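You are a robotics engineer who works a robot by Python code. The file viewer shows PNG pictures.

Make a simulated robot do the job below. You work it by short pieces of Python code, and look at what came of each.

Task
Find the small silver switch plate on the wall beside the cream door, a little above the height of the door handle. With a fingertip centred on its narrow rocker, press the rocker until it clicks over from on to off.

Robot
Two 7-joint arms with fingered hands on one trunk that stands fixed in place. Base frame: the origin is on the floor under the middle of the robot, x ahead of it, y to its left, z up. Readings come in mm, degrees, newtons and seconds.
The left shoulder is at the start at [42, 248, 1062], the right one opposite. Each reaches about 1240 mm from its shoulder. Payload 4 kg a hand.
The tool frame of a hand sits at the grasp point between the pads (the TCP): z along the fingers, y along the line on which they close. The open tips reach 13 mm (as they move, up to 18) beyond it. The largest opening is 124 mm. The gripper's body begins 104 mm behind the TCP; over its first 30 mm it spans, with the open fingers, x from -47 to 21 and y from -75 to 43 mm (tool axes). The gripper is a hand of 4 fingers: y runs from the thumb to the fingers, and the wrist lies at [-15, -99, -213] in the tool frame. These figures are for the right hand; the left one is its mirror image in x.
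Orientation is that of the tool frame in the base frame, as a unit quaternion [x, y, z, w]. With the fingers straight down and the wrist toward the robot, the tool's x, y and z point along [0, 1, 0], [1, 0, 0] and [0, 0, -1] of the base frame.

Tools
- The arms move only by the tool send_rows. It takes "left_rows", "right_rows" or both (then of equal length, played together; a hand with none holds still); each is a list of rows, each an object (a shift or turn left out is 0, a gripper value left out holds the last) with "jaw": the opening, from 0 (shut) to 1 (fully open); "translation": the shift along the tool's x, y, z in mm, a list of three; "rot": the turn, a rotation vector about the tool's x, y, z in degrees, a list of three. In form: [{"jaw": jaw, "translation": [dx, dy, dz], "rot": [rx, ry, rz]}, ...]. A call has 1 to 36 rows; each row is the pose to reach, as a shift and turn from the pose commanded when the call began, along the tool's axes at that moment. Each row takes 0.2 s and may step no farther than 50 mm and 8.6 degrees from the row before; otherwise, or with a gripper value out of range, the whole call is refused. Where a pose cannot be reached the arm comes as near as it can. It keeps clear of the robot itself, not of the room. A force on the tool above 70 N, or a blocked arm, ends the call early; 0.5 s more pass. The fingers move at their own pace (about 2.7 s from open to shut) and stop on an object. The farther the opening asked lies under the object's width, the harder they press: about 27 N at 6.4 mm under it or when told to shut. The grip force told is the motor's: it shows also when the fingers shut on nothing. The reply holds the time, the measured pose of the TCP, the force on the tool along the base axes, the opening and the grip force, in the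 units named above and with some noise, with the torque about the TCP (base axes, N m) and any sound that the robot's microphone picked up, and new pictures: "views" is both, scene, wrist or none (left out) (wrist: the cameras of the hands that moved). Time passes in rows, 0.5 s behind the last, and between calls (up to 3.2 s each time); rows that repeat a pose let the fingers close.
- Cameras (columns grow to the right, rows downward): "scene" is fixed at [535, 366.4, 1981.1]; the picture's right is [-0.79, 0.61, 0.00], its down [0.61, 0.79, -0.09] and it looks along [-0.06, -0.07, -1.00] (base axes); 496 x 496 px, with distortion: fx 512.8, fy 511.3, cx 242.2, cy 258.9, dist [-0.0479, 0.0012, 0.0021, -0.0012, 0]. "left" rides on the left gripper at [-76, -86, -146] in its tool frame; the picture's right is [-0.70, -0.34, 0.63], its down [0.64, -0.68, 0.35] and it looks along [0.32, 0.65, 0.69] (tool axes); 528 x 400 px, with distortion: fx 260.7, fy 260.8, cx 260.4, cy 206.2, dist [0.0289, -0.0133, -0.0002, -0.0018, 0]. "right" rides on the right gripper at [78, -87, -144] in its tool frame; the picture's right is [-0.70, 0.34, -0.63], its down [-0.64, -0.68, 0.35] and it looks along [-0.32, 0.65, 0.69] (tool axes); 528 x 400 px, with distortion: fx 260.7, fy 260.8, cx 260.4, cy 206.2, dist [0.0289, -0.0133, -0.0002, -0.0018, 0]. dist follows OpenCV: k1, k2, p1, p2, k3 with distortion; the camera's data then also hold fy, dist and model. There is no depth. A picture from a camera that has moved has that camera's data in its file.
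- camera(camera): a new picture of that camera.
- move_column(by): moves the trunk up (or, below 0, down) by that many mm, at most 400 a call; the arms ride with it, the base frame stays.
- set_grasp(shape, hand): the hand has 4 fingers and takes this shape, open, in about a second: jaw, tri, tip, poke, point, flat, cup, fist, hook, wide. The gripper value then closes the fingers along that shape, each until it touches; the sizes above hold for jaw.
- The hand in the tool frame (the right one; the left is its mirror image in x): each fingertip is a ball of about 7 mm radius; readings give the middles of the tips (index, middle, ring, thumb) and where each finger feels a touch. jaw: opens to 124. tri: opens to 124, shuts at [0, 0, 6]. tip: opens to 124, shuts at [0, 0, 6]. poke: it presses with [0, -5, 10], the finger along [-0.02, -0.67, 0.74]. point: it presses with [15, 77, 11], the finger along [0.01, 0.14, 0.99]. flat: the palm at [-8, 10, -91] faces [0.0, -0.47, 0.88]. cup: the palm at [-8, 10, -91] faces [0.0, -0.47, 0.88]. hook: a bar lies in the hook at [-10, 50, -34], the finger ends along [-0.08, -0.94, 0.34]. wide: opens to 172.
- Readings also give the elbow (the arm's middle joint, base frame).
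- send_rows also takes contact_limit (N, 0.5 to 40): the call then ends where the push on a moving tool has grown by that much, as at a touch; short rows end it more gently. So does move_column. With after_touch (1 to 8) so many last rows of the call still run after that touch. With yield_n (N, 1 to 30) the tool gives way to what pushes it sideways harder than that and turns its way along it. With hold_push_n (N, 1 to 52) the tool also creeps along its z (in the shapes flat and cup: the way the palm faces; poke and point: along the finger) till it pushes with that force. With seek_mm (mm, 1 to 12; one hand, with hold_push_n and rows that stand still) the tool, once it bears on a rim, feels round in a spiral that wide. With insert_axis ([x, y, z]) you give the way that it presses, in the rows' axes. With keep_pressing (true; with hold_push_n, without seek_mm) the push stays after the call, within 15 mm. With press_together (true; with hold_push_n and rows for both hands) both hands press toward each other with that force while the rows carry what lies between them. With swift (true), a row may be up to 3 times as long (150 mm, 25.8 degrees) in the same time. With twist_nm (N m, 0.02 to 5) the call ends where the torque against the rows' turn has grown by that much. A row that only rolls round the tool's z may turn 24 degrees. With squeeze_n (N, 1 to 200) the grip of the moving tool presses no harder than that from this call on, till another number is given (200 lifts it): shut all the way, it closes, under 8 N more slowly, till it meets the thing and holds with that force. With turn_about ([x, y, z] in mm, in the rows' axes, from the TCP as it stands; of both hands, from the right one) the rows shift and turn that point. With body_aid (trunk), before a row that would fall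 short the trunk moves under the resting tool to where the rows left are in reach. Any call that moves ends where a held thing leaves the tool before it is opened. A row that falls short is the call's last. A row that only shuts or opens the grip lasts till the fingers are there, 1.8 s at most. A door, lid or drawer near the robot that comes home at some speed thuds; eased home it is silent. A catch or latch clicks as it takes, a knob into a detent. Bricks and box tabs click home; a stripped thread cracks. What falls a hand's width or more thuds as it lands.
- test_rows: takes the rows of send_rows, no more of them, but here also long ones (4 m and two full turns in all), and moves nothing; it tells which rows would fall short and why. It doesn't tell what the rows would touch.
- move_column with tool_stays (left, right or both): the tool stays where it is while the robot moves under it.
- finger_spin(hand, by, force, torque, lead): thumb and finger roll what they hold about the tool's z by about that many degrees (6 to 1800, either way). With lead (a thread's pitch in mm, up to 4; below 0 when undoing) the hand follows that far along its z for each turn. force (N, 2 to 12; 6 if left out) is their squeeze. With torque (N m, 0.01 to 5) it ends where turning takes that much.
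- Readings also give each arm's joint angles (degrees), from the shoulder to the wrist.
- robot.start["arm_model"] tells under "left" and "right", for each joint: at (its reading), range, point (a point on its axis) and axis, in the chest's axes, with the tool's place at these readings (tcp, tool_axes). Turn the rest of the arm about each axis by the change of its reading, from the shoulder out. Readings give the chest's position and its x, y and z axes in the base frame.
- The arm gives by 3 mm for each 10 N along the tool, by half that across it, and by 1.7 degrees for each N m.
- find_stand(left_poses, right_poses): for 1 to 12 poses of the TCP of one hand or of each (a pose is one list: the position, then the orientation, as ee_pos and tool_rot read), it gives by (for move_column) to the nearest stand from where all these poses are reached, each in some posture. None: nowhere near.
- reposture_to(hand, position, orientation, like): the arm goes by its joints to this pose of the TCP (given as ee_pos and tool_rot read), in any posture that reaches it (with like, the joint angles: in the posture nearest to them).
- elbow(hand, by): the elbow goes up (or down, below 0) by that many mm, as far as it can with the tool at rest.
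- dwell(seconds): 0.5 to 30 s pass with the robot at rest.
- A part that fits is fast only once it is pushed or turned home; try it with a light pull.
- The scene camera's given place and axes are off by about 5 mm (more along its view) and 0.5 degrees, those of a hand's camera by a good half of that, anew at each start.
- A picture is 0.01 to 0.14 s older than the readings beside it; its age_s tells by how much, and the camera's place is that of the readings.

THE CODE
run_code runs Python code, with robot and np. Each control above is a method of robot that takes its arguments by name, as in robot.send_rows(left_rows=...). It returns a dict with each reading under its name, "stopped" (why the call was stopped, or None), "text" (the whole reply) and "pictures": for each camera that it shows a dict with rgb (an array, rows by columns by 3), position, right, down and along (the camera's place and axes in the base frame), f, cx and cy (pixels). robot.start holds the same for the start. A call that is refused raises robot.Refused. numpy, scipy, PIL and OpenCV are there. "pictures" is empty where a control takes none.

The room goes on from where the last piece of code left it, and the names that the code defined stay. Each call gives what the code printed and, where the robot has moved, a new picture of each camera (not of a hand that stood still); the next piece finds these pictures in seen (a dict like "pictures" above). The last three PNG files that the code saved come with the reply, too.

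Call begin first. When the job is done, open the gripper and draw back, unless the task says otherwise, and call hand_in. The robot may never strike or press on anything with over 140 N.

Request:
begin()

```text
The code runs in /workdir/runs/start0.
t: 0.0
left_ee_pos: [445.1, 524.3, 1333.5]
left_tool_rot: [0.707, 0.707, -0.002, -0.001]
left_wrist_force: [0.3, -0.4, -0.1]
left_ft_torque: [0.02, 0.01, -0.01]
left_width: 123.6
left_grip_force: 0.0
left_shape: jaw
left_fingertips: [[-7.5, 69.7, 4.8], [8.7, 68.8, 4.6], [25.8, 70.2, -0.2], [0.9, -69.6, 0.6]]
left_joint angles: [32.3, 115.1, 20.6, 108.9, 114.7, -87.2, 25.7]
left_elbow: [-18.9, 714.1, 1286.5]
right_ee_pos: [625.1, 103.3, 1352.5]
right_tool_rot: [0.707, 0.707, -0.001, -0.001]
right_wrist_force: [-0.3, 0.1, -0.3]
right_ft_torque: [0.0, 0.02, 0.03]
right_width: 123.9
right_grip_force: 0.1
right_shape: jaw
right_fingertips: [[7.5, 68.7, 4.4], [-9.1, 69.6, 5.3], [-25.8, 69.4, -0.2], [0.4, -69.0, 0.9]]
right_joint angles: [135.2, 15.2, -76.0, 87.6, -91.3, 103.7, -107.7]
right_elbow: [449.8, -349.8, 1372.8]
trunk travel left (down, up): [-225.0, 253.0]
chest position: [6.4, 4.8, 1066.6]
chest axes: [[0.9877, -0.0006, -0.1565], [0.0, 1.0, -0.0036], [0.1565, 0.0036, 0.9877]]
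at 0 s; pictures: scene, right, left
```

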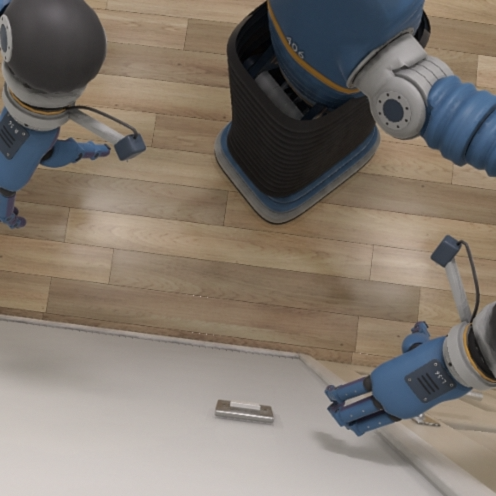

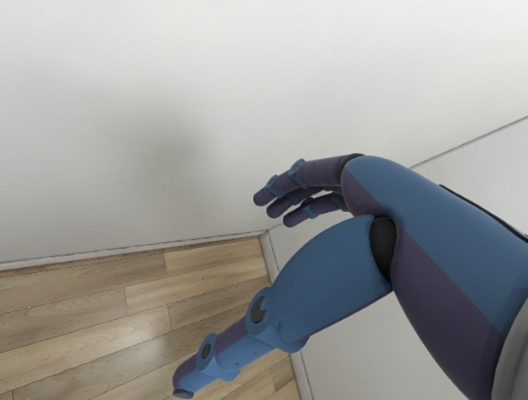

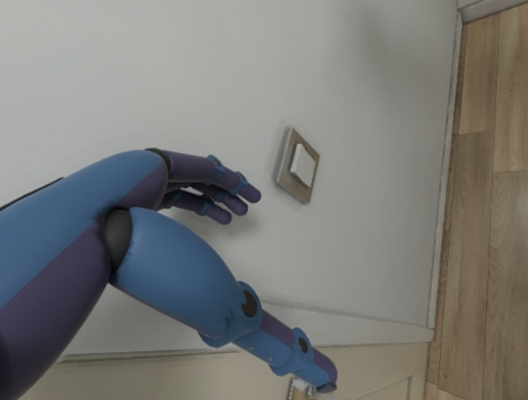

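```python
import numpy as np, cv2
from PIL import Image
from scipy.spatial.transform import Rotation as R
S=robot.start
print(S.keys())
for k,p in S['pictures'].items():
    print(k,{a:b for a,b in p.items() if a!='rgb'})
print(S['arm_model'])
def up(p,name,box=None,s=3):
    im=Image.fromarray(np.asarray(p['rgb']).astype(np.uint8))
    if box: im=im.crop(box)
    im=im.resize((int(im.width*s),int(im.height*s)),Image.BICUBIC); im.save(name)
up(S['pictures']['scene'],'a.png',(180,340,496,496),4)
up(S['pictures']['left'],'b.png',(250,110,350,220),8)
up(S['pictures']['left'],'c.png',None,2)
```

```text
dict_keys(['stopped', 'text', 't', 'left_ee_pos', 'left_tool_rot', 'left_wrist_force', 'left_ft_torque', 'left_width', 'left_grip_force', 'left_shape', 'left_fingertips', 'left_joint angles', 'left_elbow', 'right_ee_pos', 'right_tool_rot', 'right_wrist_force', 'right_ft_torque', 'right_width', 'right_grip_force', 'right_shape', 'right_fingertips', 'right_joint angles', 'right_elbow', 'trunk travel left (down, up)', 'chest position', 'chest axes', 'pictures', 'arm_model'])
scene {'position': array([ 535. ,  366.4, 1981.1]), 'right': array([-0.7925,  0.6099,  0.    ]), 'down': array([ 0.6072,  0.7889, -0.0944]), 'along': array([-0.0576, -0.0748, -0.9955]), 'f': 512.8, 'cx': 242.2, 'cy': 258.9, 'fy': 511.3, 'dist': array([-0.0479,  0.0012,  0.0021, -0.0012,  0.    ]), 'model': 'radial', 'age_s': 0.086}
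right {'position': array([ 536.9,  178.8, 1498.3]), 'right': array([ 0.3369, -0.6958,  0.6342]), 'down': array([-0.6826, -0.6445, -0.3444]), 'along': array([ 0.6484, -0.317 , -0.6921]), 'f': 260.7, 'cx': 260.4, 'cy': 206.2, 'fy': 260.8, 'dist': array([ 0.0289, -0.0133, -0.0002, -0.0018,  0.    ]), 'model': 'radial', 'age_s': 0.019}
left {'position': array([ 359.1,  447.8, 1477.5]), 'right': array([-0.3387, -0.6961, -0.633 ]), 'down': array([-0.6813,  0.6454, -0.3453]), 'along': array([ 0.649 ,  0.3142, -0.6929]), 'f': 260.7, 'cx': 260.4, 'cy': 206.2, 'fy': 260.8, 'dist': array([ 0.0289, -0.0133, -0.0002, -0.0018,  0.    ]), 'model': 'radial', 'age_s': 0.034}
{'left': {'at': [32.35, 115.15, 20.61, 108.93, 114.74, -87.24, 25.75], 'range': [[-66.0, 170.0], [-23.0, 147.0], [-147.0, 147.0], [2.0, 144.0], [-164.0, 164.0], [-115.0, 115.0], [-172.0, 172.0]], 'point': [[35.9, 158.9, 2.1], [35.8, 244.2, 2.4], [0.1, 385.2, 58.8], [-60.7, 708.6, 218.6], [39.8, 671.0, 334.4], [254.8, 528.3, 534.3], [294.4, 528.6, 496.2]], 'axis': [[0.0006, -1.0, -0.0036], [0.8429, -0.0014, 0.538], [0.2291, -0.9038, -0.3614], [0.7523, 0.4, -0.5234], [-0.6586, 0.437, -0.6126], [-0.3001, -0.8991, -0.3188], [-0.721, -0.005, 0.6929]], 'slides': [False, False, False, False, False, False, False], 'tcp': [386.5, 514.7, 339.5], 'tool_axes': [[-0.0011, 1.0, 0.0061], [0.9873, 0.0001, 0.1589], [0.1589, 0.0062, -0.9873]]}, 'right': {'at': [135.21, 15.23, -75.96, 87.65, -91.28, 103.69, -107.72], 'range': [[-66.0, 170.0], [-23.0, 147.0], [-147.0, 147.0], [2.0, 144.0], [-164.0, 164.0], [-115.0, 115.0], [-172.0, 172.0]], 'point': [[36.1, -166.6, 1.0], [36.1, -251.9, 0.7], [141.8, -293.2, 107.7], [388.6, -355.5, 370.5], [418.5, -224.7, 453.8], [429.4, 76.6, 578.9], [469.1, 76.8, 540.8]], 'axis': [[0.0006, -1.0, -0.0036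], [0.7121, 0.0029, -0.702], [0.6775, -0.2648, 0.6862], [-0.7355, -0.2368, 0.6348], [0.0335, 0.9231, 0.3831], [-0.6602, 0.3082, -0.685], [0.7212, 0.005, -0.6928]], 'slides': [False, False, False, False, False, False, False], 'tcp': [561.1, 92.9, 384.2], 'tool_axes': [[-0.0008, 1.0, 0.0064], [0.9873, -0.0002, 0.159], [0.159, 0.0064, -0.9873]]}}
at 0 s; pictures: a.png, b.png, c.png
```

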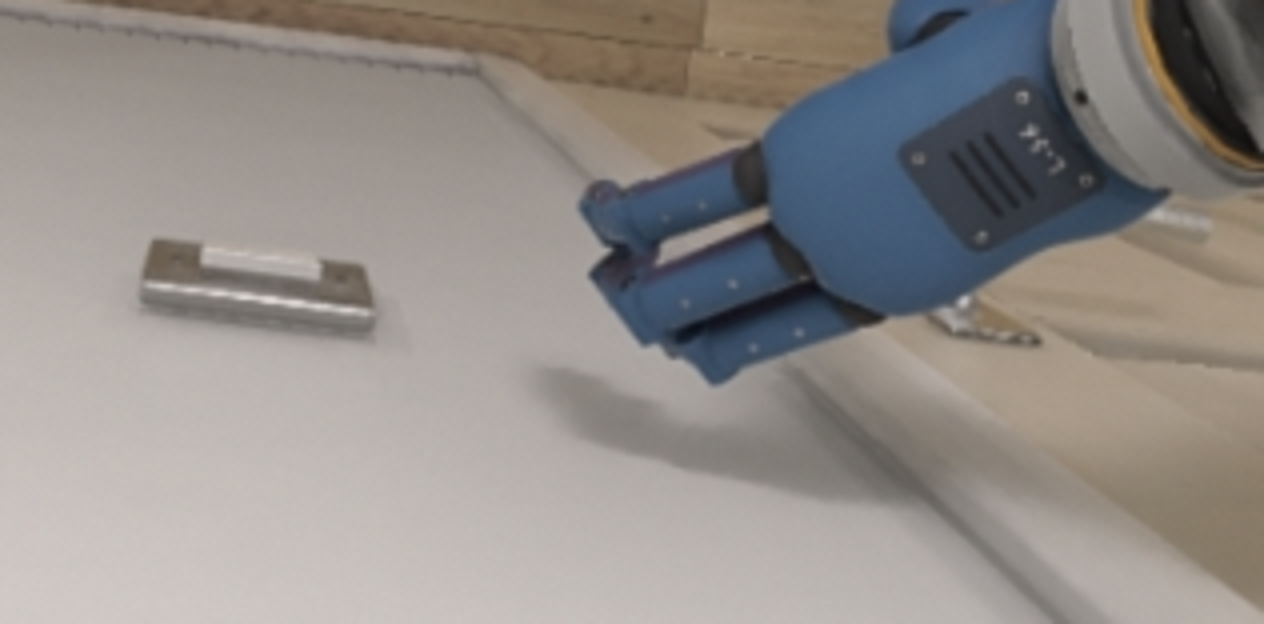

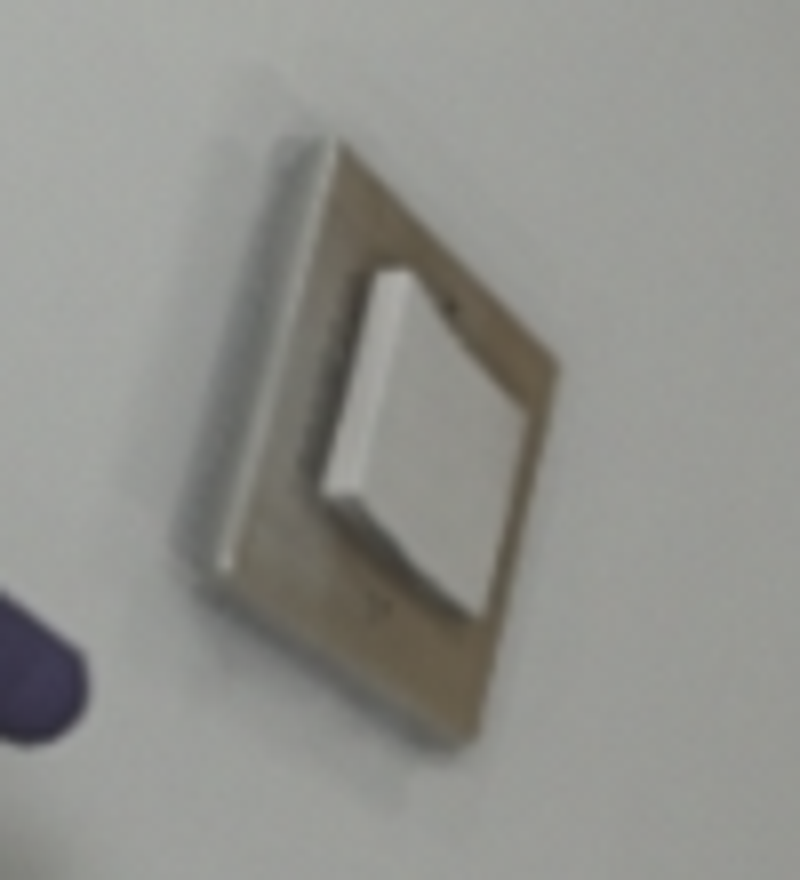

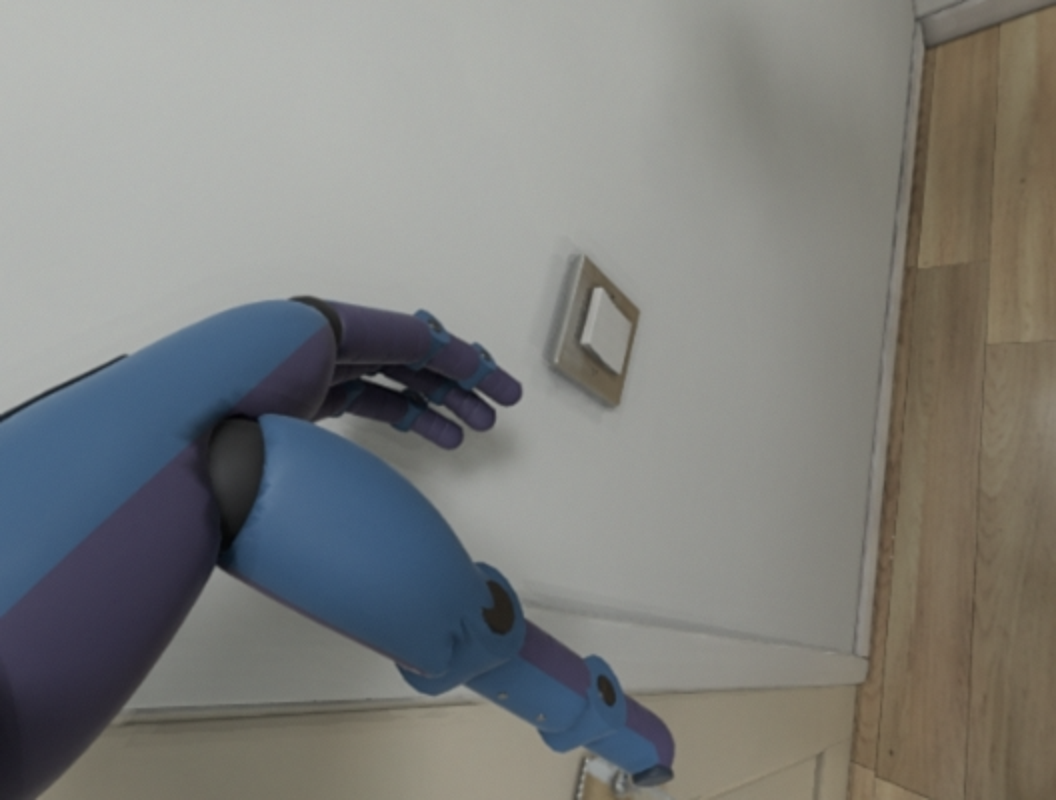

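```python
def ray(p,u,v):
    K=np.array([[p['f'],0,p['cx']],[0,p.get('fy',p['f']),p['cy']],[0,0,1]])
    x=cv2.undistortPoints(np.array([[[u,v]]],float),K,np.array(p['dist']))[0,0]
    d=x[0]*np.array(p['right'])+x[1]*np.array(p['down'])+np.array(p['along'])
    return np.array(p['position']),d/np.linalg.norm(d)
def proj(p,X):
    X=np.atleast_2d(X)-np.array(p['position'])
    c=np.stack([X@p['right'],X@p['down'],X@p['along']],1)
    K=np.array([[p['f'],0,p['cx']],[0,p.get('fy',p['f']),p['cy']],[0,0,1]])
    return cv2.projectPoints(c,np.zeros(3),np.zeros(3),K,np.array(p['dist']))[0][:,0]
def tri(rs):
    A=np.zeros((3,3));b=np.zeros(3)
    for o,d in rs:
        M=np.eye(3)-np.outer(d,d);A+=M;b+=M@o
    X=np.linalg.solve(A,b)
    return X,[float(np.linalg.norm(np.cross(X-o,d))) for o,d in rs]
def plane(r,n,c):
    o,d=r; return o+d*((c-np.dot(n,o))/np.dot(n,d))
np.set_printoptions(precision=1,suppress=True)
sc=S['pictures']['scene'];lf=S['pictures']['left'];rt=S['pictures']['right']
def cs(u,v): return ray(sc,180+u/4-.5,340+v/4-.5)
def cl(u,v): return ray(lf,250+u/8-.5,110+v/8-.5)
for a,b in [((142,290),(340,143)),((375,315),(225,572)),((152,240),(560,365)),((367,263),(478,742)),((202,250),(410,270)),((322,262),(355,490))]:
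    print(tri([cs(*a),cl(*b)]))
for uv in [(0,315),(150,335),(298,354)]:
    print('floor',plane(ray(sc,*uv),[0,0,1],0))
for uv in [(926/2,45/2),(895/2,350/2),(868/2,660/2)]:
    print('floorL',plane(ray(lf,*uv),[0,0,1],0))
print(plane(ray(rt,262,235),[0,0,1],0),plane(ray(rt,0,270),[0,0,1],0),plane(ray(rt,303,398),[0,0,1],0))
```

```text
(array([ 656.6,  460.8, 1234.1]), [0.11633537828058053, 0.11633537828050104])
(array([ 595.9,  518.1, 1237.7]), [0.11927837391758442, 0.1192783739176445])
(array([ 654.7,  459.2, 1155.1]), [1.3286153070983615, 1.3286153070982312])
(array([ 592.3,  515.8, 1162. ]), [0.1394809336825007, 0.13948093368240583])
(array([ 632.6,  465.2, 1222.9]), [0.9423243551130348, 0.9423243551128712])
(array([ 600.4,  494.5, 1226. ]), [0.7405650008130188, 0.7405650008129601])
floor [1297.5 -182.1   -0. ]
floor [879.4 234.8   0. ]
floor [474.5 637.5   0. ]
floorL [1714.6 -605.     0. ]
floorL [1013.5  102.1    0. ]
floorL [481.4 631.2   0. ]
[1723.5 -630.9    0. ] [703.1 403.1   0. ] [  905.6 -1425.7     0. ]
at 0 s; pictures: none, as the robot has not moved
```

```python
r=robot.set_grasp(shape='point',hand='right')
print(r['text'])
n=np.array([0.706,0.709,0]);n/=np.linalg.norm(n)
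w=np.array([-n[1],n[0],0])  # along wall, to the left (towards door)
ez=np.array([0,0,1.])
def pose(r,h='right'): return np.array(r[h+'_ee_pos']),R.from_quat(r[h+'_tool_rot'])
def Rt(roll=0,pitch=8):
    # tool z along n, y up; pitched so that the finger is level
    R0=R.from_matrix(np.stack([np.cross(ez,n),ez,n],1))
    return R.from_rotvec(n*np.radians(roll))*R0*R.from_rotvec([np.radians(pitch),0,0])
tip=np.array([15,77,11.])
print(Rt().apply([0.01,0.14,0.99])*100)
P0,R0=pose(r)
tg=np.array([616,480,1215.])
for roll in [0,-30,-60,-90,30]:
    Rg=Rt(roll)
    rows=[]
    for back in [250,150,0]:
        P=tg-back*n-Rg.apply(tip)
        rows.append(dict(translation=list(R0.inv().apply(P-P0)),rot=list((R0.inv()*Rg).as_rotvec(degrees=True))))
    print(roll,P,P+Rg.apply([-15,-99,-213]));print(robot.test_rows(right_rows=rows)['text'])
```

```text
t: 1.6
left_ee_pos: [445.3, 524.1, 1333.5]
left_tool_rot: [0.707, 0.707, -0.002, -0.001]
left_wrist_force: [-0.7, 0.1, 0.0]
left_ft_torque: [0.0, -0.05, 0.04]
left_width: 123.6
left_grip_force: 0.0
left_shape: jaw
left_fingertips: [[-7.5, 69.7, 4.8], [8.7, 68.8, 4.6], [25.8, 70.2, -0.2], [0.9, -69.6, 0.6]]
left_joint angles: [32.3, 115.2, 20.6, 108.9, 114.8, -87.2, 25.8]
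left_elbow: [-18.9, 714.1, 1286.5]
right_ee_pos: [625.2, 103.2, 1352.9]
right_tool_rot: [0.707, 0.707, -0.002, 0.0]
right_wrist_force: [-0.5, -0.2, 0.2]
right_ft_torque: [0.0, 0.02, 0.0]
right_width: 0.0
right_grip_force: 0.0
right_shape: point
right_fingertips: [[14.3, 78.0, 4.0], [-9.7, -12.2, -68.5], [-23.3, -14.2, -71.4], [22.3, 50.0, -31.3]]
right_joint angles: [135.2, 15.2, -76.0, 87.6, -91.2, 103.8, -107.8]
right_elbow: [449.8, -349.8, 1372.8]
trunk travel left (down, up): [-225.0, 253.0]
chest position: [6.4, 4.8, 1066.6]
chest axes: [[0.9877, -0.0006, -0.1564], [0.0, 1.0, -0.0036], [0.1564, 0.0036, 0.9877]]
[69.8 71.6  0.1]
0 [ 611.4  454.1 1140.3] [ 463.5  284.3 1071.9]
right hand would fall short: row 1, 2, 3 (row 1: joint 1, 5 at its end (1 is at the shoulder); short by 58.0 mm and 16.0 degrees; another posture of the arm reaches the last pose; with body_aid the robot looks for a place from which the rows are in reach)
right fingertips at the last pose, as now bent (base frame): [[611.0, 473.0, 1219.0], [569.0, 397.0, 1140.0], [575.0, 385.0, 1138.0], [579.0, 452.0, 1196.0]]
-30 [ 636.4  429.2 1157.8] [ 511.3  236.6 1106.1]
right hand would fall short: row 1, 2, 3 (row 1: joint 5 at its end (1 is at the shoulder); short by 78.0 mm and 28.0 degrees; another posture of the arm reaches the last pose; with body_aid the robot looks for a place from which the rows are in reach)
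right fingertips at the last pose, as now bent (base frame): [[610.0, 474.0, 1220.0], [594.0, 372.0, 1163.0], [599.0, 361.0, 1168.0], [587.0, 444.0, 1195.0]]
-60 [ 651.9  413.7 1190.6] [ 540.7  207.4 1169.4]
right hand would fall short: row 1, 2, 3 (row 1: joint 5, 7 at its end (1 is at the shoulder); short by 25.0 mm and 11.0 degrees; another posture of the arm reaches the last pose; with body_aid the robot looks for a place from which the rows are in reach)
right fingertips at the last pose, as now bent (base frame): [[609.0, 475.0, 1219.0], [607.0, 358.0, 1200.0], [610.0, 350.0, 1211.0], [594.0, 437.0, 1201.0]]
-90 [ 653.7  412.  1230. ] [ 543.6  204.5 1245. ]
every row is in reach
right fingertips at the last pose, as now bent (base frame): [[609.0, 475.0, 1218.0], [605.0, 360.0, 1242.0], [603.0, 356.0, 1255.0], [598.0, 432.0, 1210.0]]
30 [ 583.5  481.9 1142.8] [ 409.9  337.6 1076.1]
right hand would fall short: row 2, 3 (row 2: the arm would meet the robot's body; short by 42.0 mm and 0.0 degrees; another posture of the arm reaches the last pose; with body_aid the robot looks for a place from which the rows are in reach)
right fingertips at the last pose, as now bent (base frame): [[611.0, 472.0, 1219.0], [539.0, 427.0, 1138.0], [544.0, 416.0, 1130.0], [572.0, 459.0, 1202.0]]
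at 2 s; pictures: scene, right
```

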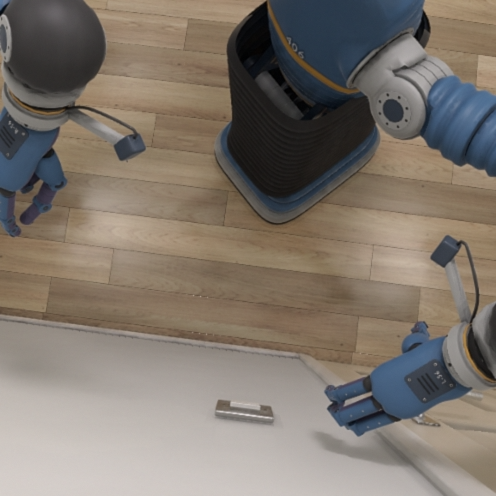

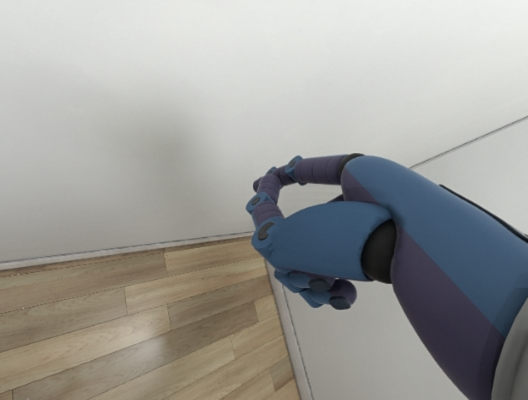

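```python
last=r
def mkrows(P0,R0,P1,R1,step=30,astep=5,nmin=1):
    dR=(R0.inv()*R1).as_rotvec(degrees=True); dP=R0.inv().apply(P1-P0)
    N=int(max(nmin,np.ceil(np.linalg.norm(dP)/step),np.ceil(np.linalg.norm(dR)/astep)))
    return [dict(translation=[float(x) for x in dP*(i+1)/N],rot=[float(x) for x in dR*(i+1)/N]) for i in range(N)]
def show(r,h='right'):
    P,Rr=pose(r,h)
    print('t',r['t'],'stopped',r['stopped'],'P',P,'F',r[h+'_wrist_force'],'joints',r[h+'_joint angles'],'elbow',r[h+'_elbow'])
    c=P+Rr.apply(r[h+'_fingertips'][0])
    print(' index centre',c,'n,w,z',np.array([c@n,c@w,c[2]]))
Rg=Rt(-90)
P0,R0=pose(last)
P1=tg-150*n-Rg.apply(tip)
rows=mkrows(P0,R0,P1,Rg)
print(len(rows)); t=robot.test_rows(right_rows=rows)['text'];print(t)
if 'every row is in reach' in t:
    last=robot.send_rows(right_rows=rows,contact_limit=None) if False else robot.send_rows(right_rows=rows)
    show(last)
```

```text
29
every row is in reach
right fingertips at the last pose, as now bent (base frame): [[503.0, 369.0, 1218.0], [500.0, 254.0, 1241.0], [498.0, 250.0, 1254.0], [493.0, 326.0, 1210.0]]
t 8.7 stopped None P [ 546.8  303.6 1231.4] F [-0.2, -0.1, 0.5] joints [122.6, 19.3, -88.3, 121.9, -163.9, 28.2, -171.4] elbow [501.4, -385.6, 1265.9]
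 index centre [ 504.9  367.6 1216.2] n,w,z [ 616.7  -98.4 1216.2]
at 9 s; pictures: scene, right
```

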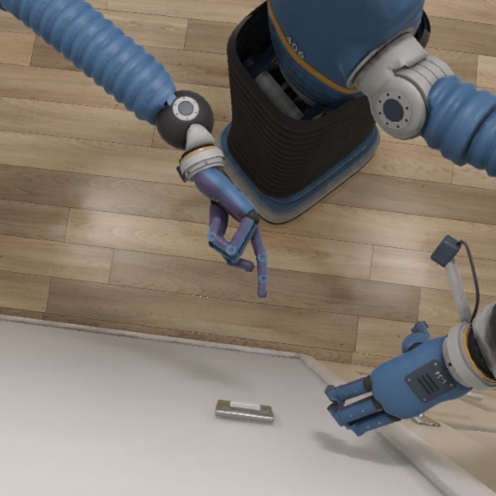

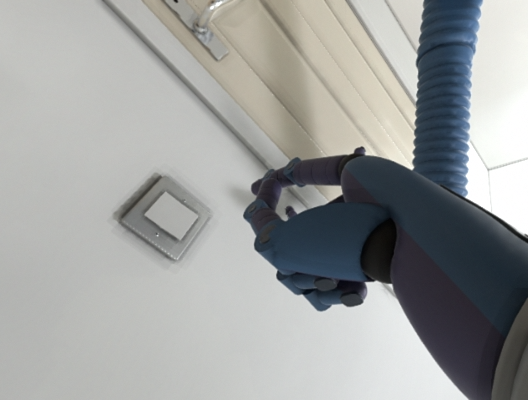

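```python
def snap(c,k=3):
    ps=[robot.camera(camera=c)['pictures'][c] for i in range(k)]
    p=dict(ps[-1]); p['rgb']=np.mean([np.asarray(q['rgb'],float) for q in ps],0)
    for a in ['position','right','down','along']: p[a]=np.mean([q[a] for q in ps],0)
    return p
A={c:snap(c) for c in ['scene','left','right']}
up(A['right'],'a.png',(105,160,225,280),8)
up(A['scene'],'b.png',(200,380,300,440),10)
up(A['left'],'c.png',(250,110,350,220),8)
```

```text
at 9 s; pictures: a.png, b.png, c.png
```

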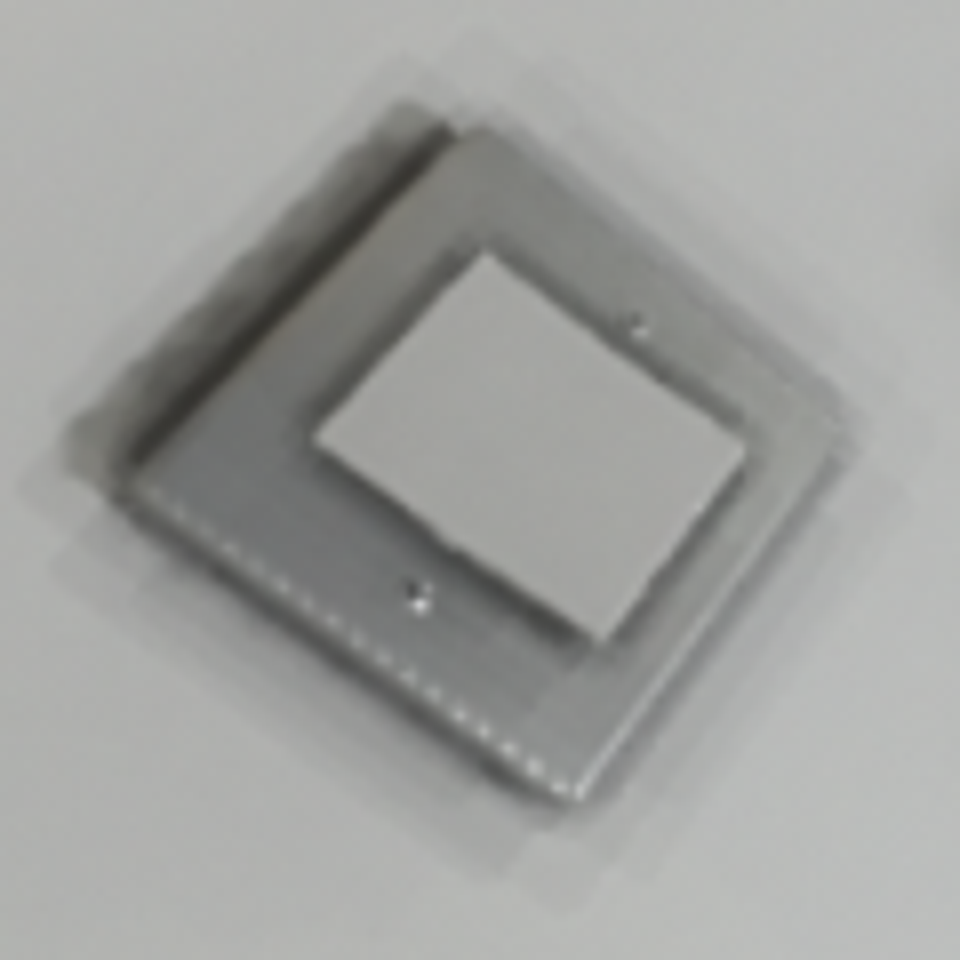

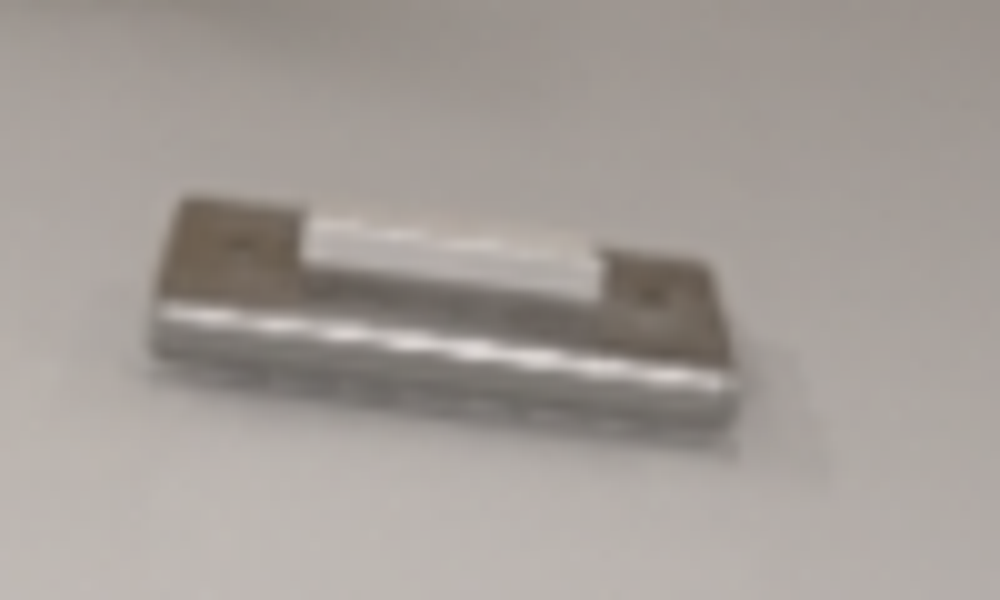

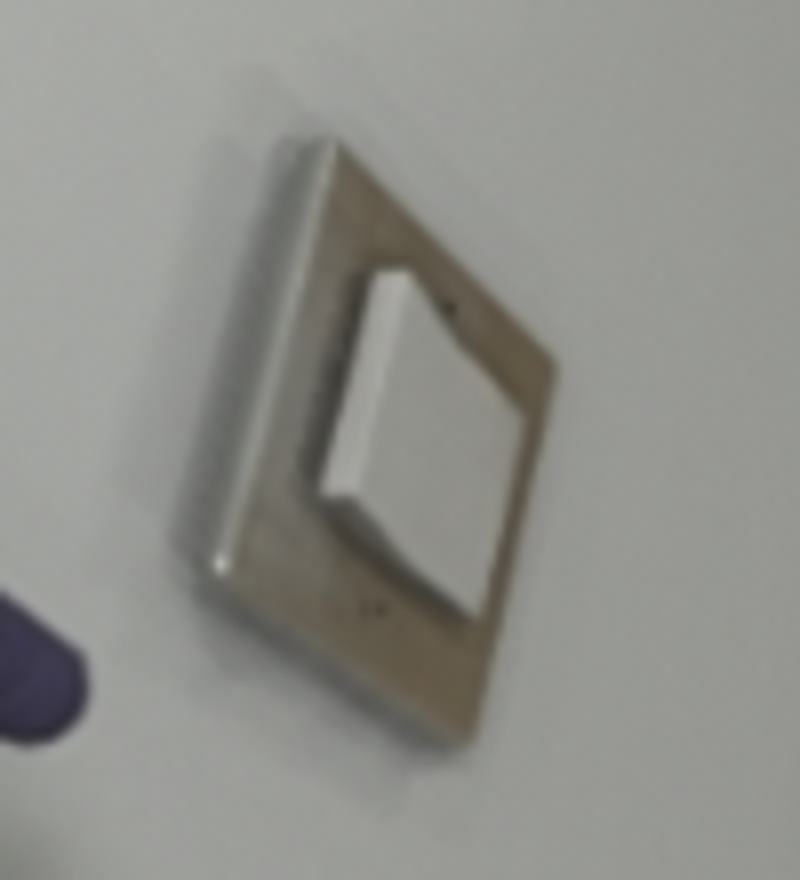

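```python
def cr(u,v): return ray(A['right'],105+u/8-.5,160+v/8-.5)
def cs(u,v): return ray(A['scene'],200+u/10-.5,380+v/10-.5)
def cl(u,v): return ray(A['left'],250+u/8-.5,110+v/8-.5)
B=np.stack([n,w,ez])
pts={'TL':((748,448),(355,495),(600,245)),'TR':((602,645),(408,270),(308,218)),'BL':((487,250),(475,618),None),'BR':((313,438),(524,412),None),
'sL':((638,325),(374,608),(652,293)),'sR':((418,597),(450,307),(243,246)),
'pTL':((845,440),(222,570),(735,380)),'pTR':((578,797),(337,143),(158,308)),'pBL':((480,128),(472,742),(712,260)),'pBR':((135,482),(558,367),(183,195))}
for k,(a,b,c) in pts.items():
    X,e=tri([cr(*a),cl(*b)]); s=f'{k} RL {B@X} {np.array(e)}'
    if c:
        X,e=tri([cr(*a),cl(*b),cs(*c)]); s+=f' all {B@X} {np.array(e)}'
    print(s)
print('handle',B@plane(ray(A['right'],203,22),n,760))
print(B@tg)
P0,R0=pose(last)
for roll in [-90,-100,-110,-120]:
    Rq=Rt(roll);rows=[]
    for back in [150,100,50,0,-20]:
        P=tg-back*n-Rq.apply(tip)
        rows.append(dict(translation=list(R0.inv().apply(P-P0)),rot=list((R0.inv()*Rq).as_rotvec(degrees=True))))
    print(roll,robot.test_rows(right_rows=rows)['text'])
```

```text
TL RL [ 782.1  -82.  1218. ] [2.3 2.3] all [ 777.5  -80.5 1218.8] [5.1 2.5 5. ]
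TR RL [ 782.1 -125.5 1218.1] [2. 2.] all [ 778.2 -123.5 1218.8] [4.7 2.1 4.5]
BL RL [ 789.1  -81.6 1164.4] [1.5 1.5]
BR RL [ 788.5 -125.4 1164.1] [1.2 1.2]
sL RL [ 792.7  -72.5 1191.6] [2. 2.] all [ 788.2  -70.8 1192.6] [5.1 2.1 5.1]
sR RL [ 791.3 -134.2 1191.8] [1.9 1.9] all [ 787.9 -132.4 1192.5] [4.2 1.9 3.9]
pTL RL [ 794.   -62.2 1233.6] [3. 3.] all [ 790.4  -60.4 1234.4] [5.6 1.8 4.7]
pTR RL [ 793.1 -144.5 1232.1] [1.8 1.8] all [ 790.1 -142.7 1232.5] [3.9 1.6 3.5]
pBL RL [ 793.9  -62.1 1150. ] [2. 2.] all [ 789.5  -60.  1151.5] [5.5 1.7 5.7]
pBR RL [ 793.6 -144.7 1149.2] [1.9 1.9] all [ 789.5 -143.1 1150.2] [4.2 2.4 4. ]
handle [ 760.   177.7 1033.2]
[ 774.8  -97.8 1215. ]
-90 every row is in reach
right fingertips at the last pose, as now bent (base frame): [[626.0, 490.0, 1215.0], [619.0, 375.0, 1240.0], [615.0, 370.0, 1253.0], [615.0, 447.0, 1210.0]]
-100 every row is in reach
right fingertips at the last pose, as now bent (base frame): [[626.0, 490.0, 1215.0], [615.0, 379.0, 1253.0], [610.0, 376.0, 1266.0], [616.0, 446.0, 1214.0]]
-110 every row is in reach
right fingertips at the last pose, as now bent (base frame): [[627.0, 490.0, 1215.0], [610.0, 384.0, 1265.0], [603.0, 383.0, 1277.0], [616.0, 446.0, 1218.0]]
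-120 every row is in reach
right fingertips at the last pose, as now bent (base frame): [[627.0, 490.0, 1215.0], [603.0, 391.0, 1275.0], [595.0, 391.0, 1287.0], [615.0, 447.0, 1222.0]]
at 9 s; pictures: scene
```

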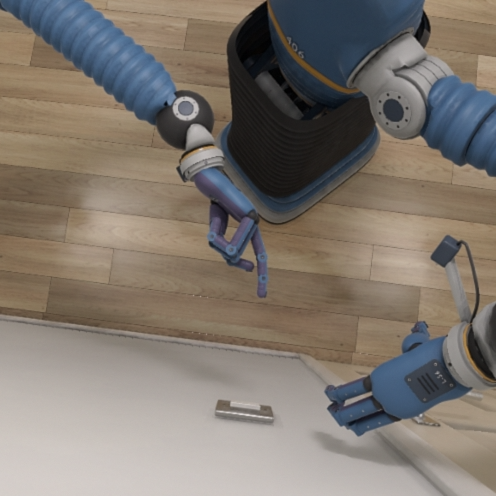

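```python
def W(a,b,c): return a*n+b*w+c*ez
Rg=Rt(-105)
ctr=np.array([14.3,78,4.0])
P0,R0=pose(last)
P1=W(780-7-30,-103,1207)-Rg.apply(ctr)
rows=mkrows(P0,R0,P1,Rg,step=12,astep=3); rows+=rows[-1:]*2
t=robot.test_rows(right_rows=rows)['text'];print(t)
if 'every row is in reach' in t:
    last=robot.send_rows(right_rows=rows,contact_limit=4)
    show(last)
A2={c:snap(c) for c in ['scene','left','right']}
up(A2['right'],'a.png',(170,110,310,250),7)
up(A2['scene'],'b.png',(195,340,295,440),9)
up(A2['left'],'c.png',(250,110,380,220),8)
```

```text
every row is in reach
right fingertips at the last pose, as now bent (base frame): [[600.0, 453.0, 1207.0], [586.0, 344.0, 1251.0], [580.0, 342.0, 1264.0], [589.0, 409.0, 1208.0]]
t 14.4 stopped None P [ 637.1  396.1 1240.5] F [0.3, 0.2, 0.0] joints [134.2, 8.0, -101.2, 103.0, -163.4, 15.3, -173.6] elbow [468.4, -285.5, 1358.5]
 index centre [ 600.1  455.8 1206.6] n,w,z [ 746.4 -103.6 1206.6]
at 14 s; pictures: scene, right, a.png, b.png, c.png
```

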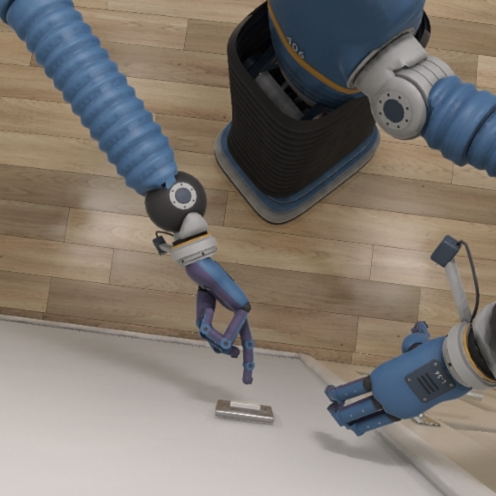

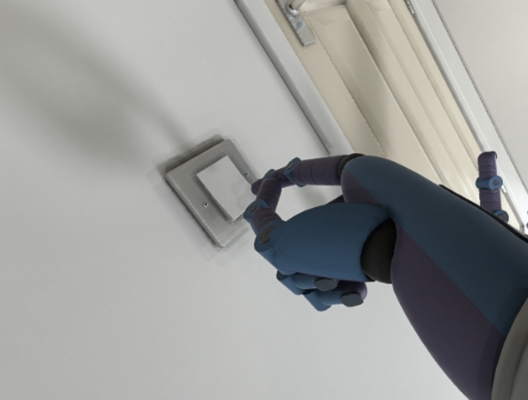

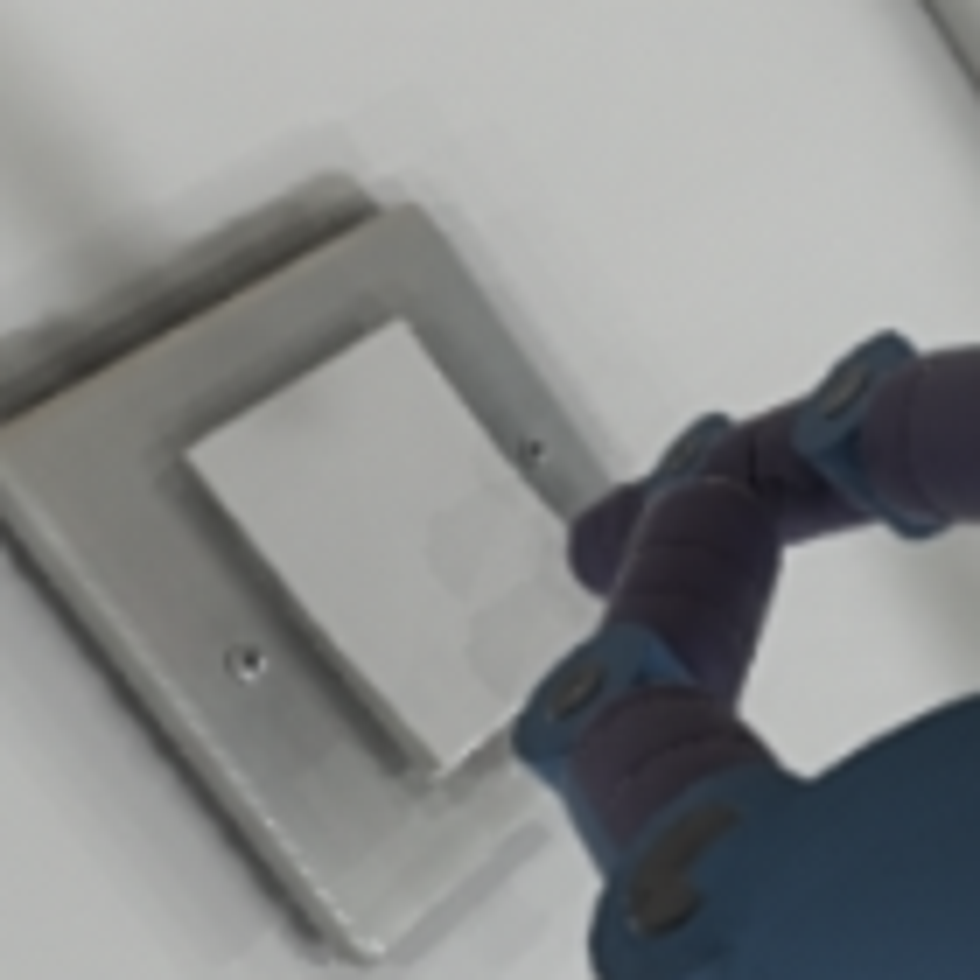

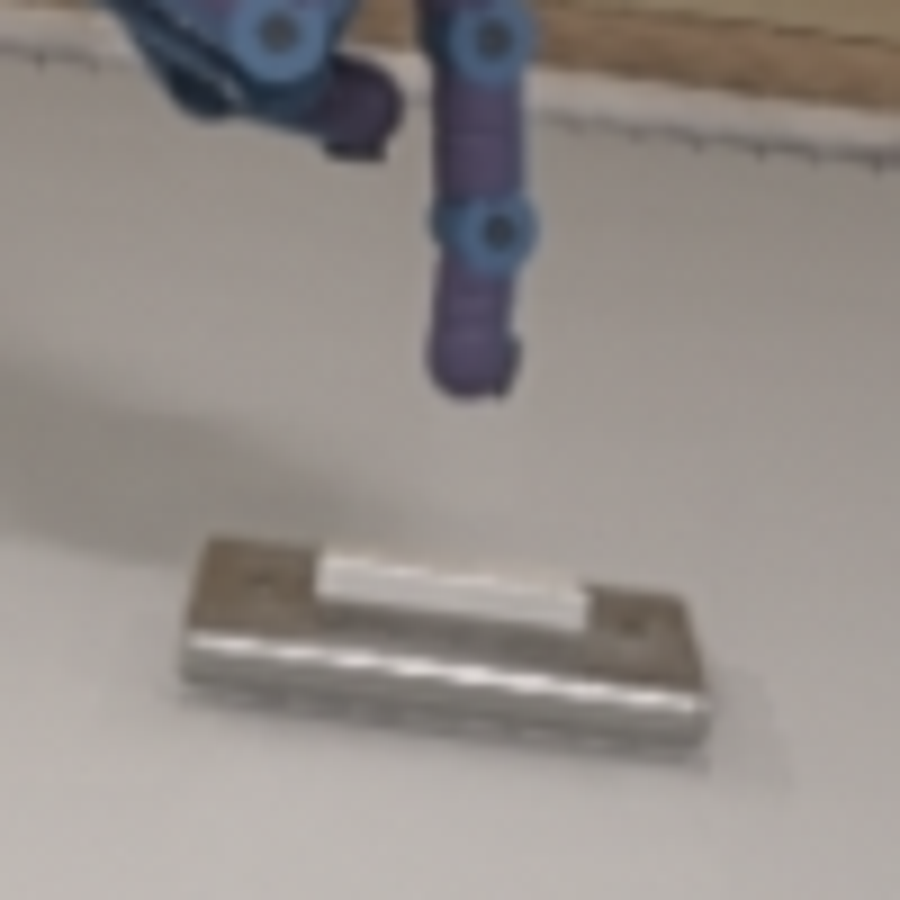

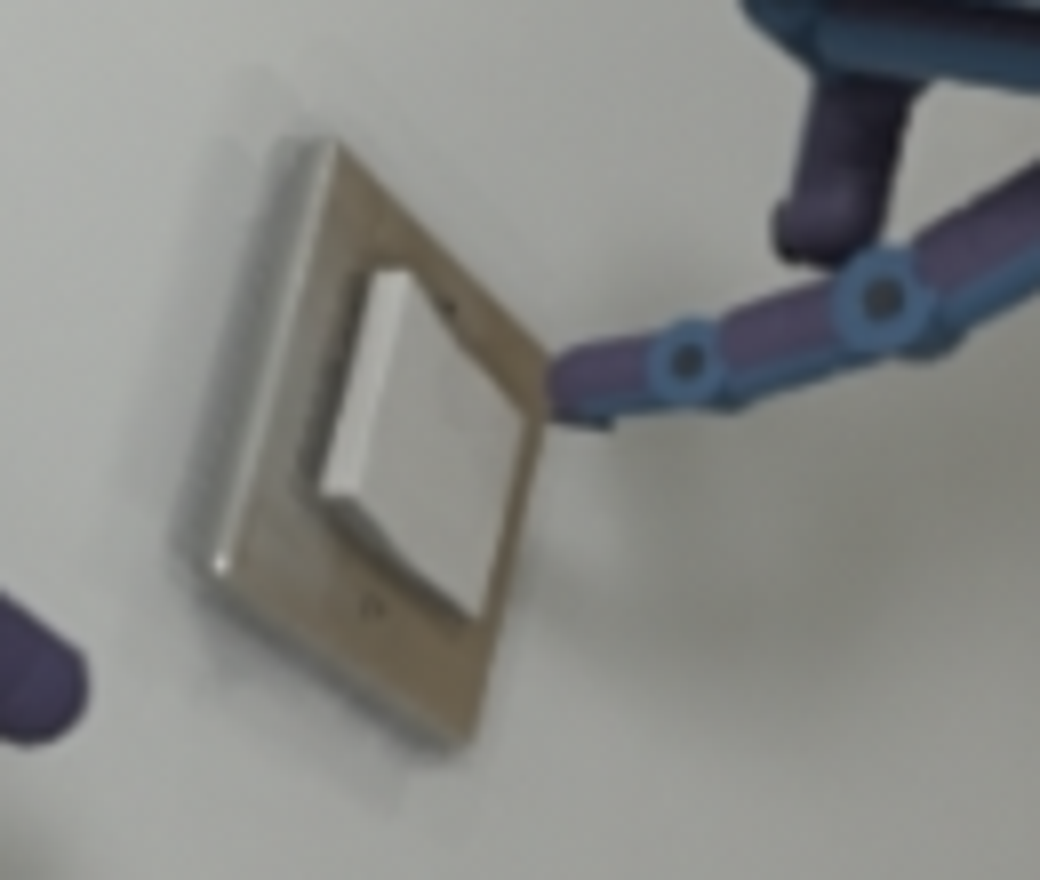

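```python
def cr2(u,v): return ray(A2['right'],170+u/7-.5,110+v/7-.5)
def cs2(u,v): return ray(A2['scene'],195+u/9-.5,340+v/9-.5)
def cl2(u,v): return ray(A2['left'],250+u/8-.5,110+v/8-.5)
for nm,rs in [('SL',[cs2(472,357),cl2(585,383)]),('RL',[cr2(615,543),cl2(585,383)]),('all',[cs2(472,357),cl2(585,383),cr2(615,543)])]:
    X,e=tri(rs);print('tip',nm,B@X,np.array(e))
for k,a,b in [('TL',(600,245),(355,495)),('TR',(308,218),(408,270)),('sL',(652,293),(374,608)),('sR',(243,246),(450,307))]:
    X,e=tri([cs(*a),cl(*b)]);print(k,'SL',B@X,np.array(e))
for k,a,b in [('TR',(440,775),(408,270)),('BL',(400,318),(475,618)),('BR',(187,455),(524,412)),('sL',(531,452),(374,608)),('sR',(248,662),(450,307))]:
    X,e=tri([cr2(*a),cl2(*b)]);print(k,'RL',B@X,np.array(e))
P0,R0=pose(last)
for pitch,roll in [(8,-105),(8,-90),(8,-120)]:
    Rq=Rt(roll,pitch)
    rows=mkrows(P0,R0,W(790,-103,1207)-Rq.apply(ctr),Rq,step=4)
    print(robot.test_rows(right_rows=rows)['text'])
```

```text
tip SL [ 741.9  -99.4 1213.9] [1.2 1.2]
tip RL [ 750.3 -105.9 1204.9] [1.7 1.7]
tip all [ 746.7 -103.7 1205.9] [5.9 1.3 5.4]
TL SL [ 773.5  -76.8 1225. ] [1.6 1.6]
TR SL [ 775.  -119.6 1224. ] [1.2 1.2]
sL SL [ 783.6  -67.1 1200.4] [1.1 1.1]
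sR SL [ 785.  -128.8 1197.3] [1. 1.]
TR RL [ 783.4 -126.4 1217.6] [2.6 2.6]
BL RL [ 790.3  -81.9 1163.6] [1.7 1.7]
BR RL [ 789.2 -125.8 1164.2] [1.8 1.8]
sL RL [ 793.9  -72.7 1190.7] [2.1 2.1]
sR RL [ 792.6 -134.9 1190.8] [2.1 2.1]
every row is in reach
right fingertips at the last pose, as now bent (base frame): [[632.0, 484.0, 1207.0], [619.0, 375.0, 1251.0], [612.0, 373.0, 1264.0], [622.0, 440.0, 1208.0]]
every row is in reach
right fingertips at the last pose, as now bent (base frame): [[632.0, 484.0, 1207.0], [626.0, 368.0, 1231.0], [621.0, 364.0, 1244.0], [621.0, 440.0, 1202.0]]
every row is in reach
right fingertips at the last pose, as now bent (base frame): [[632.0, 484.0, 1208.0], [609.0, 384.0, 1268.0], [600.0, 385.0, 1279.0], [621.0, 441.0, 1215.0]]
at 14 s; pictures: scene
```

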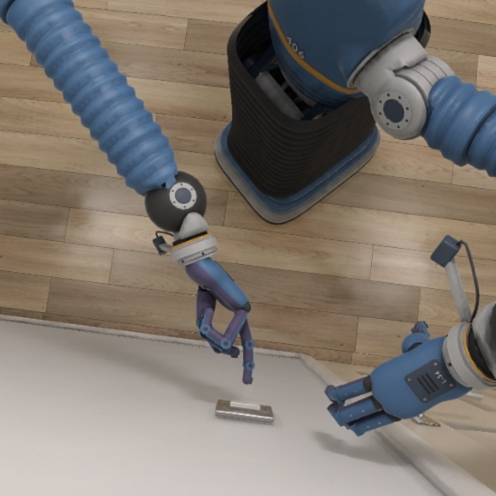

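```python
P0,R0=pose(last)
P1=W(767,-101.9,1206.5)-Rg.apply(ctr)
rows=mkrows(P0,R0,P1,Rg,step=3); rows+=rows[-1:]*2
last=robot.send_rows(right_rows=rows,contact_limit=2)
show(last)
A3={c:snap(c) for c in ['scene','left','right']}
up(A3['right'],'a.png',(180,110,320,250),7)
up(A3['scene'],'b.png',(195,340,295,440),9)
up(A3['left'],'c.png',(250,110,380,220),8)
```

```text
t 16.5 stopped None P [ 652.5  410.  1241.1] F [-0.5, -0.2, 0.0] joints [134.3, 6.2, -102.2, 99.7, -162.9, 13.4, -173.4] elbow [471.0, -269.2, 1357.1]
 index centre [ 615.3  469.4 1206.8] n,w,z [ 766.7 -104.8 1206.8]
at 17 s; pictures: scene, right, a.png, b.png, c.png
```

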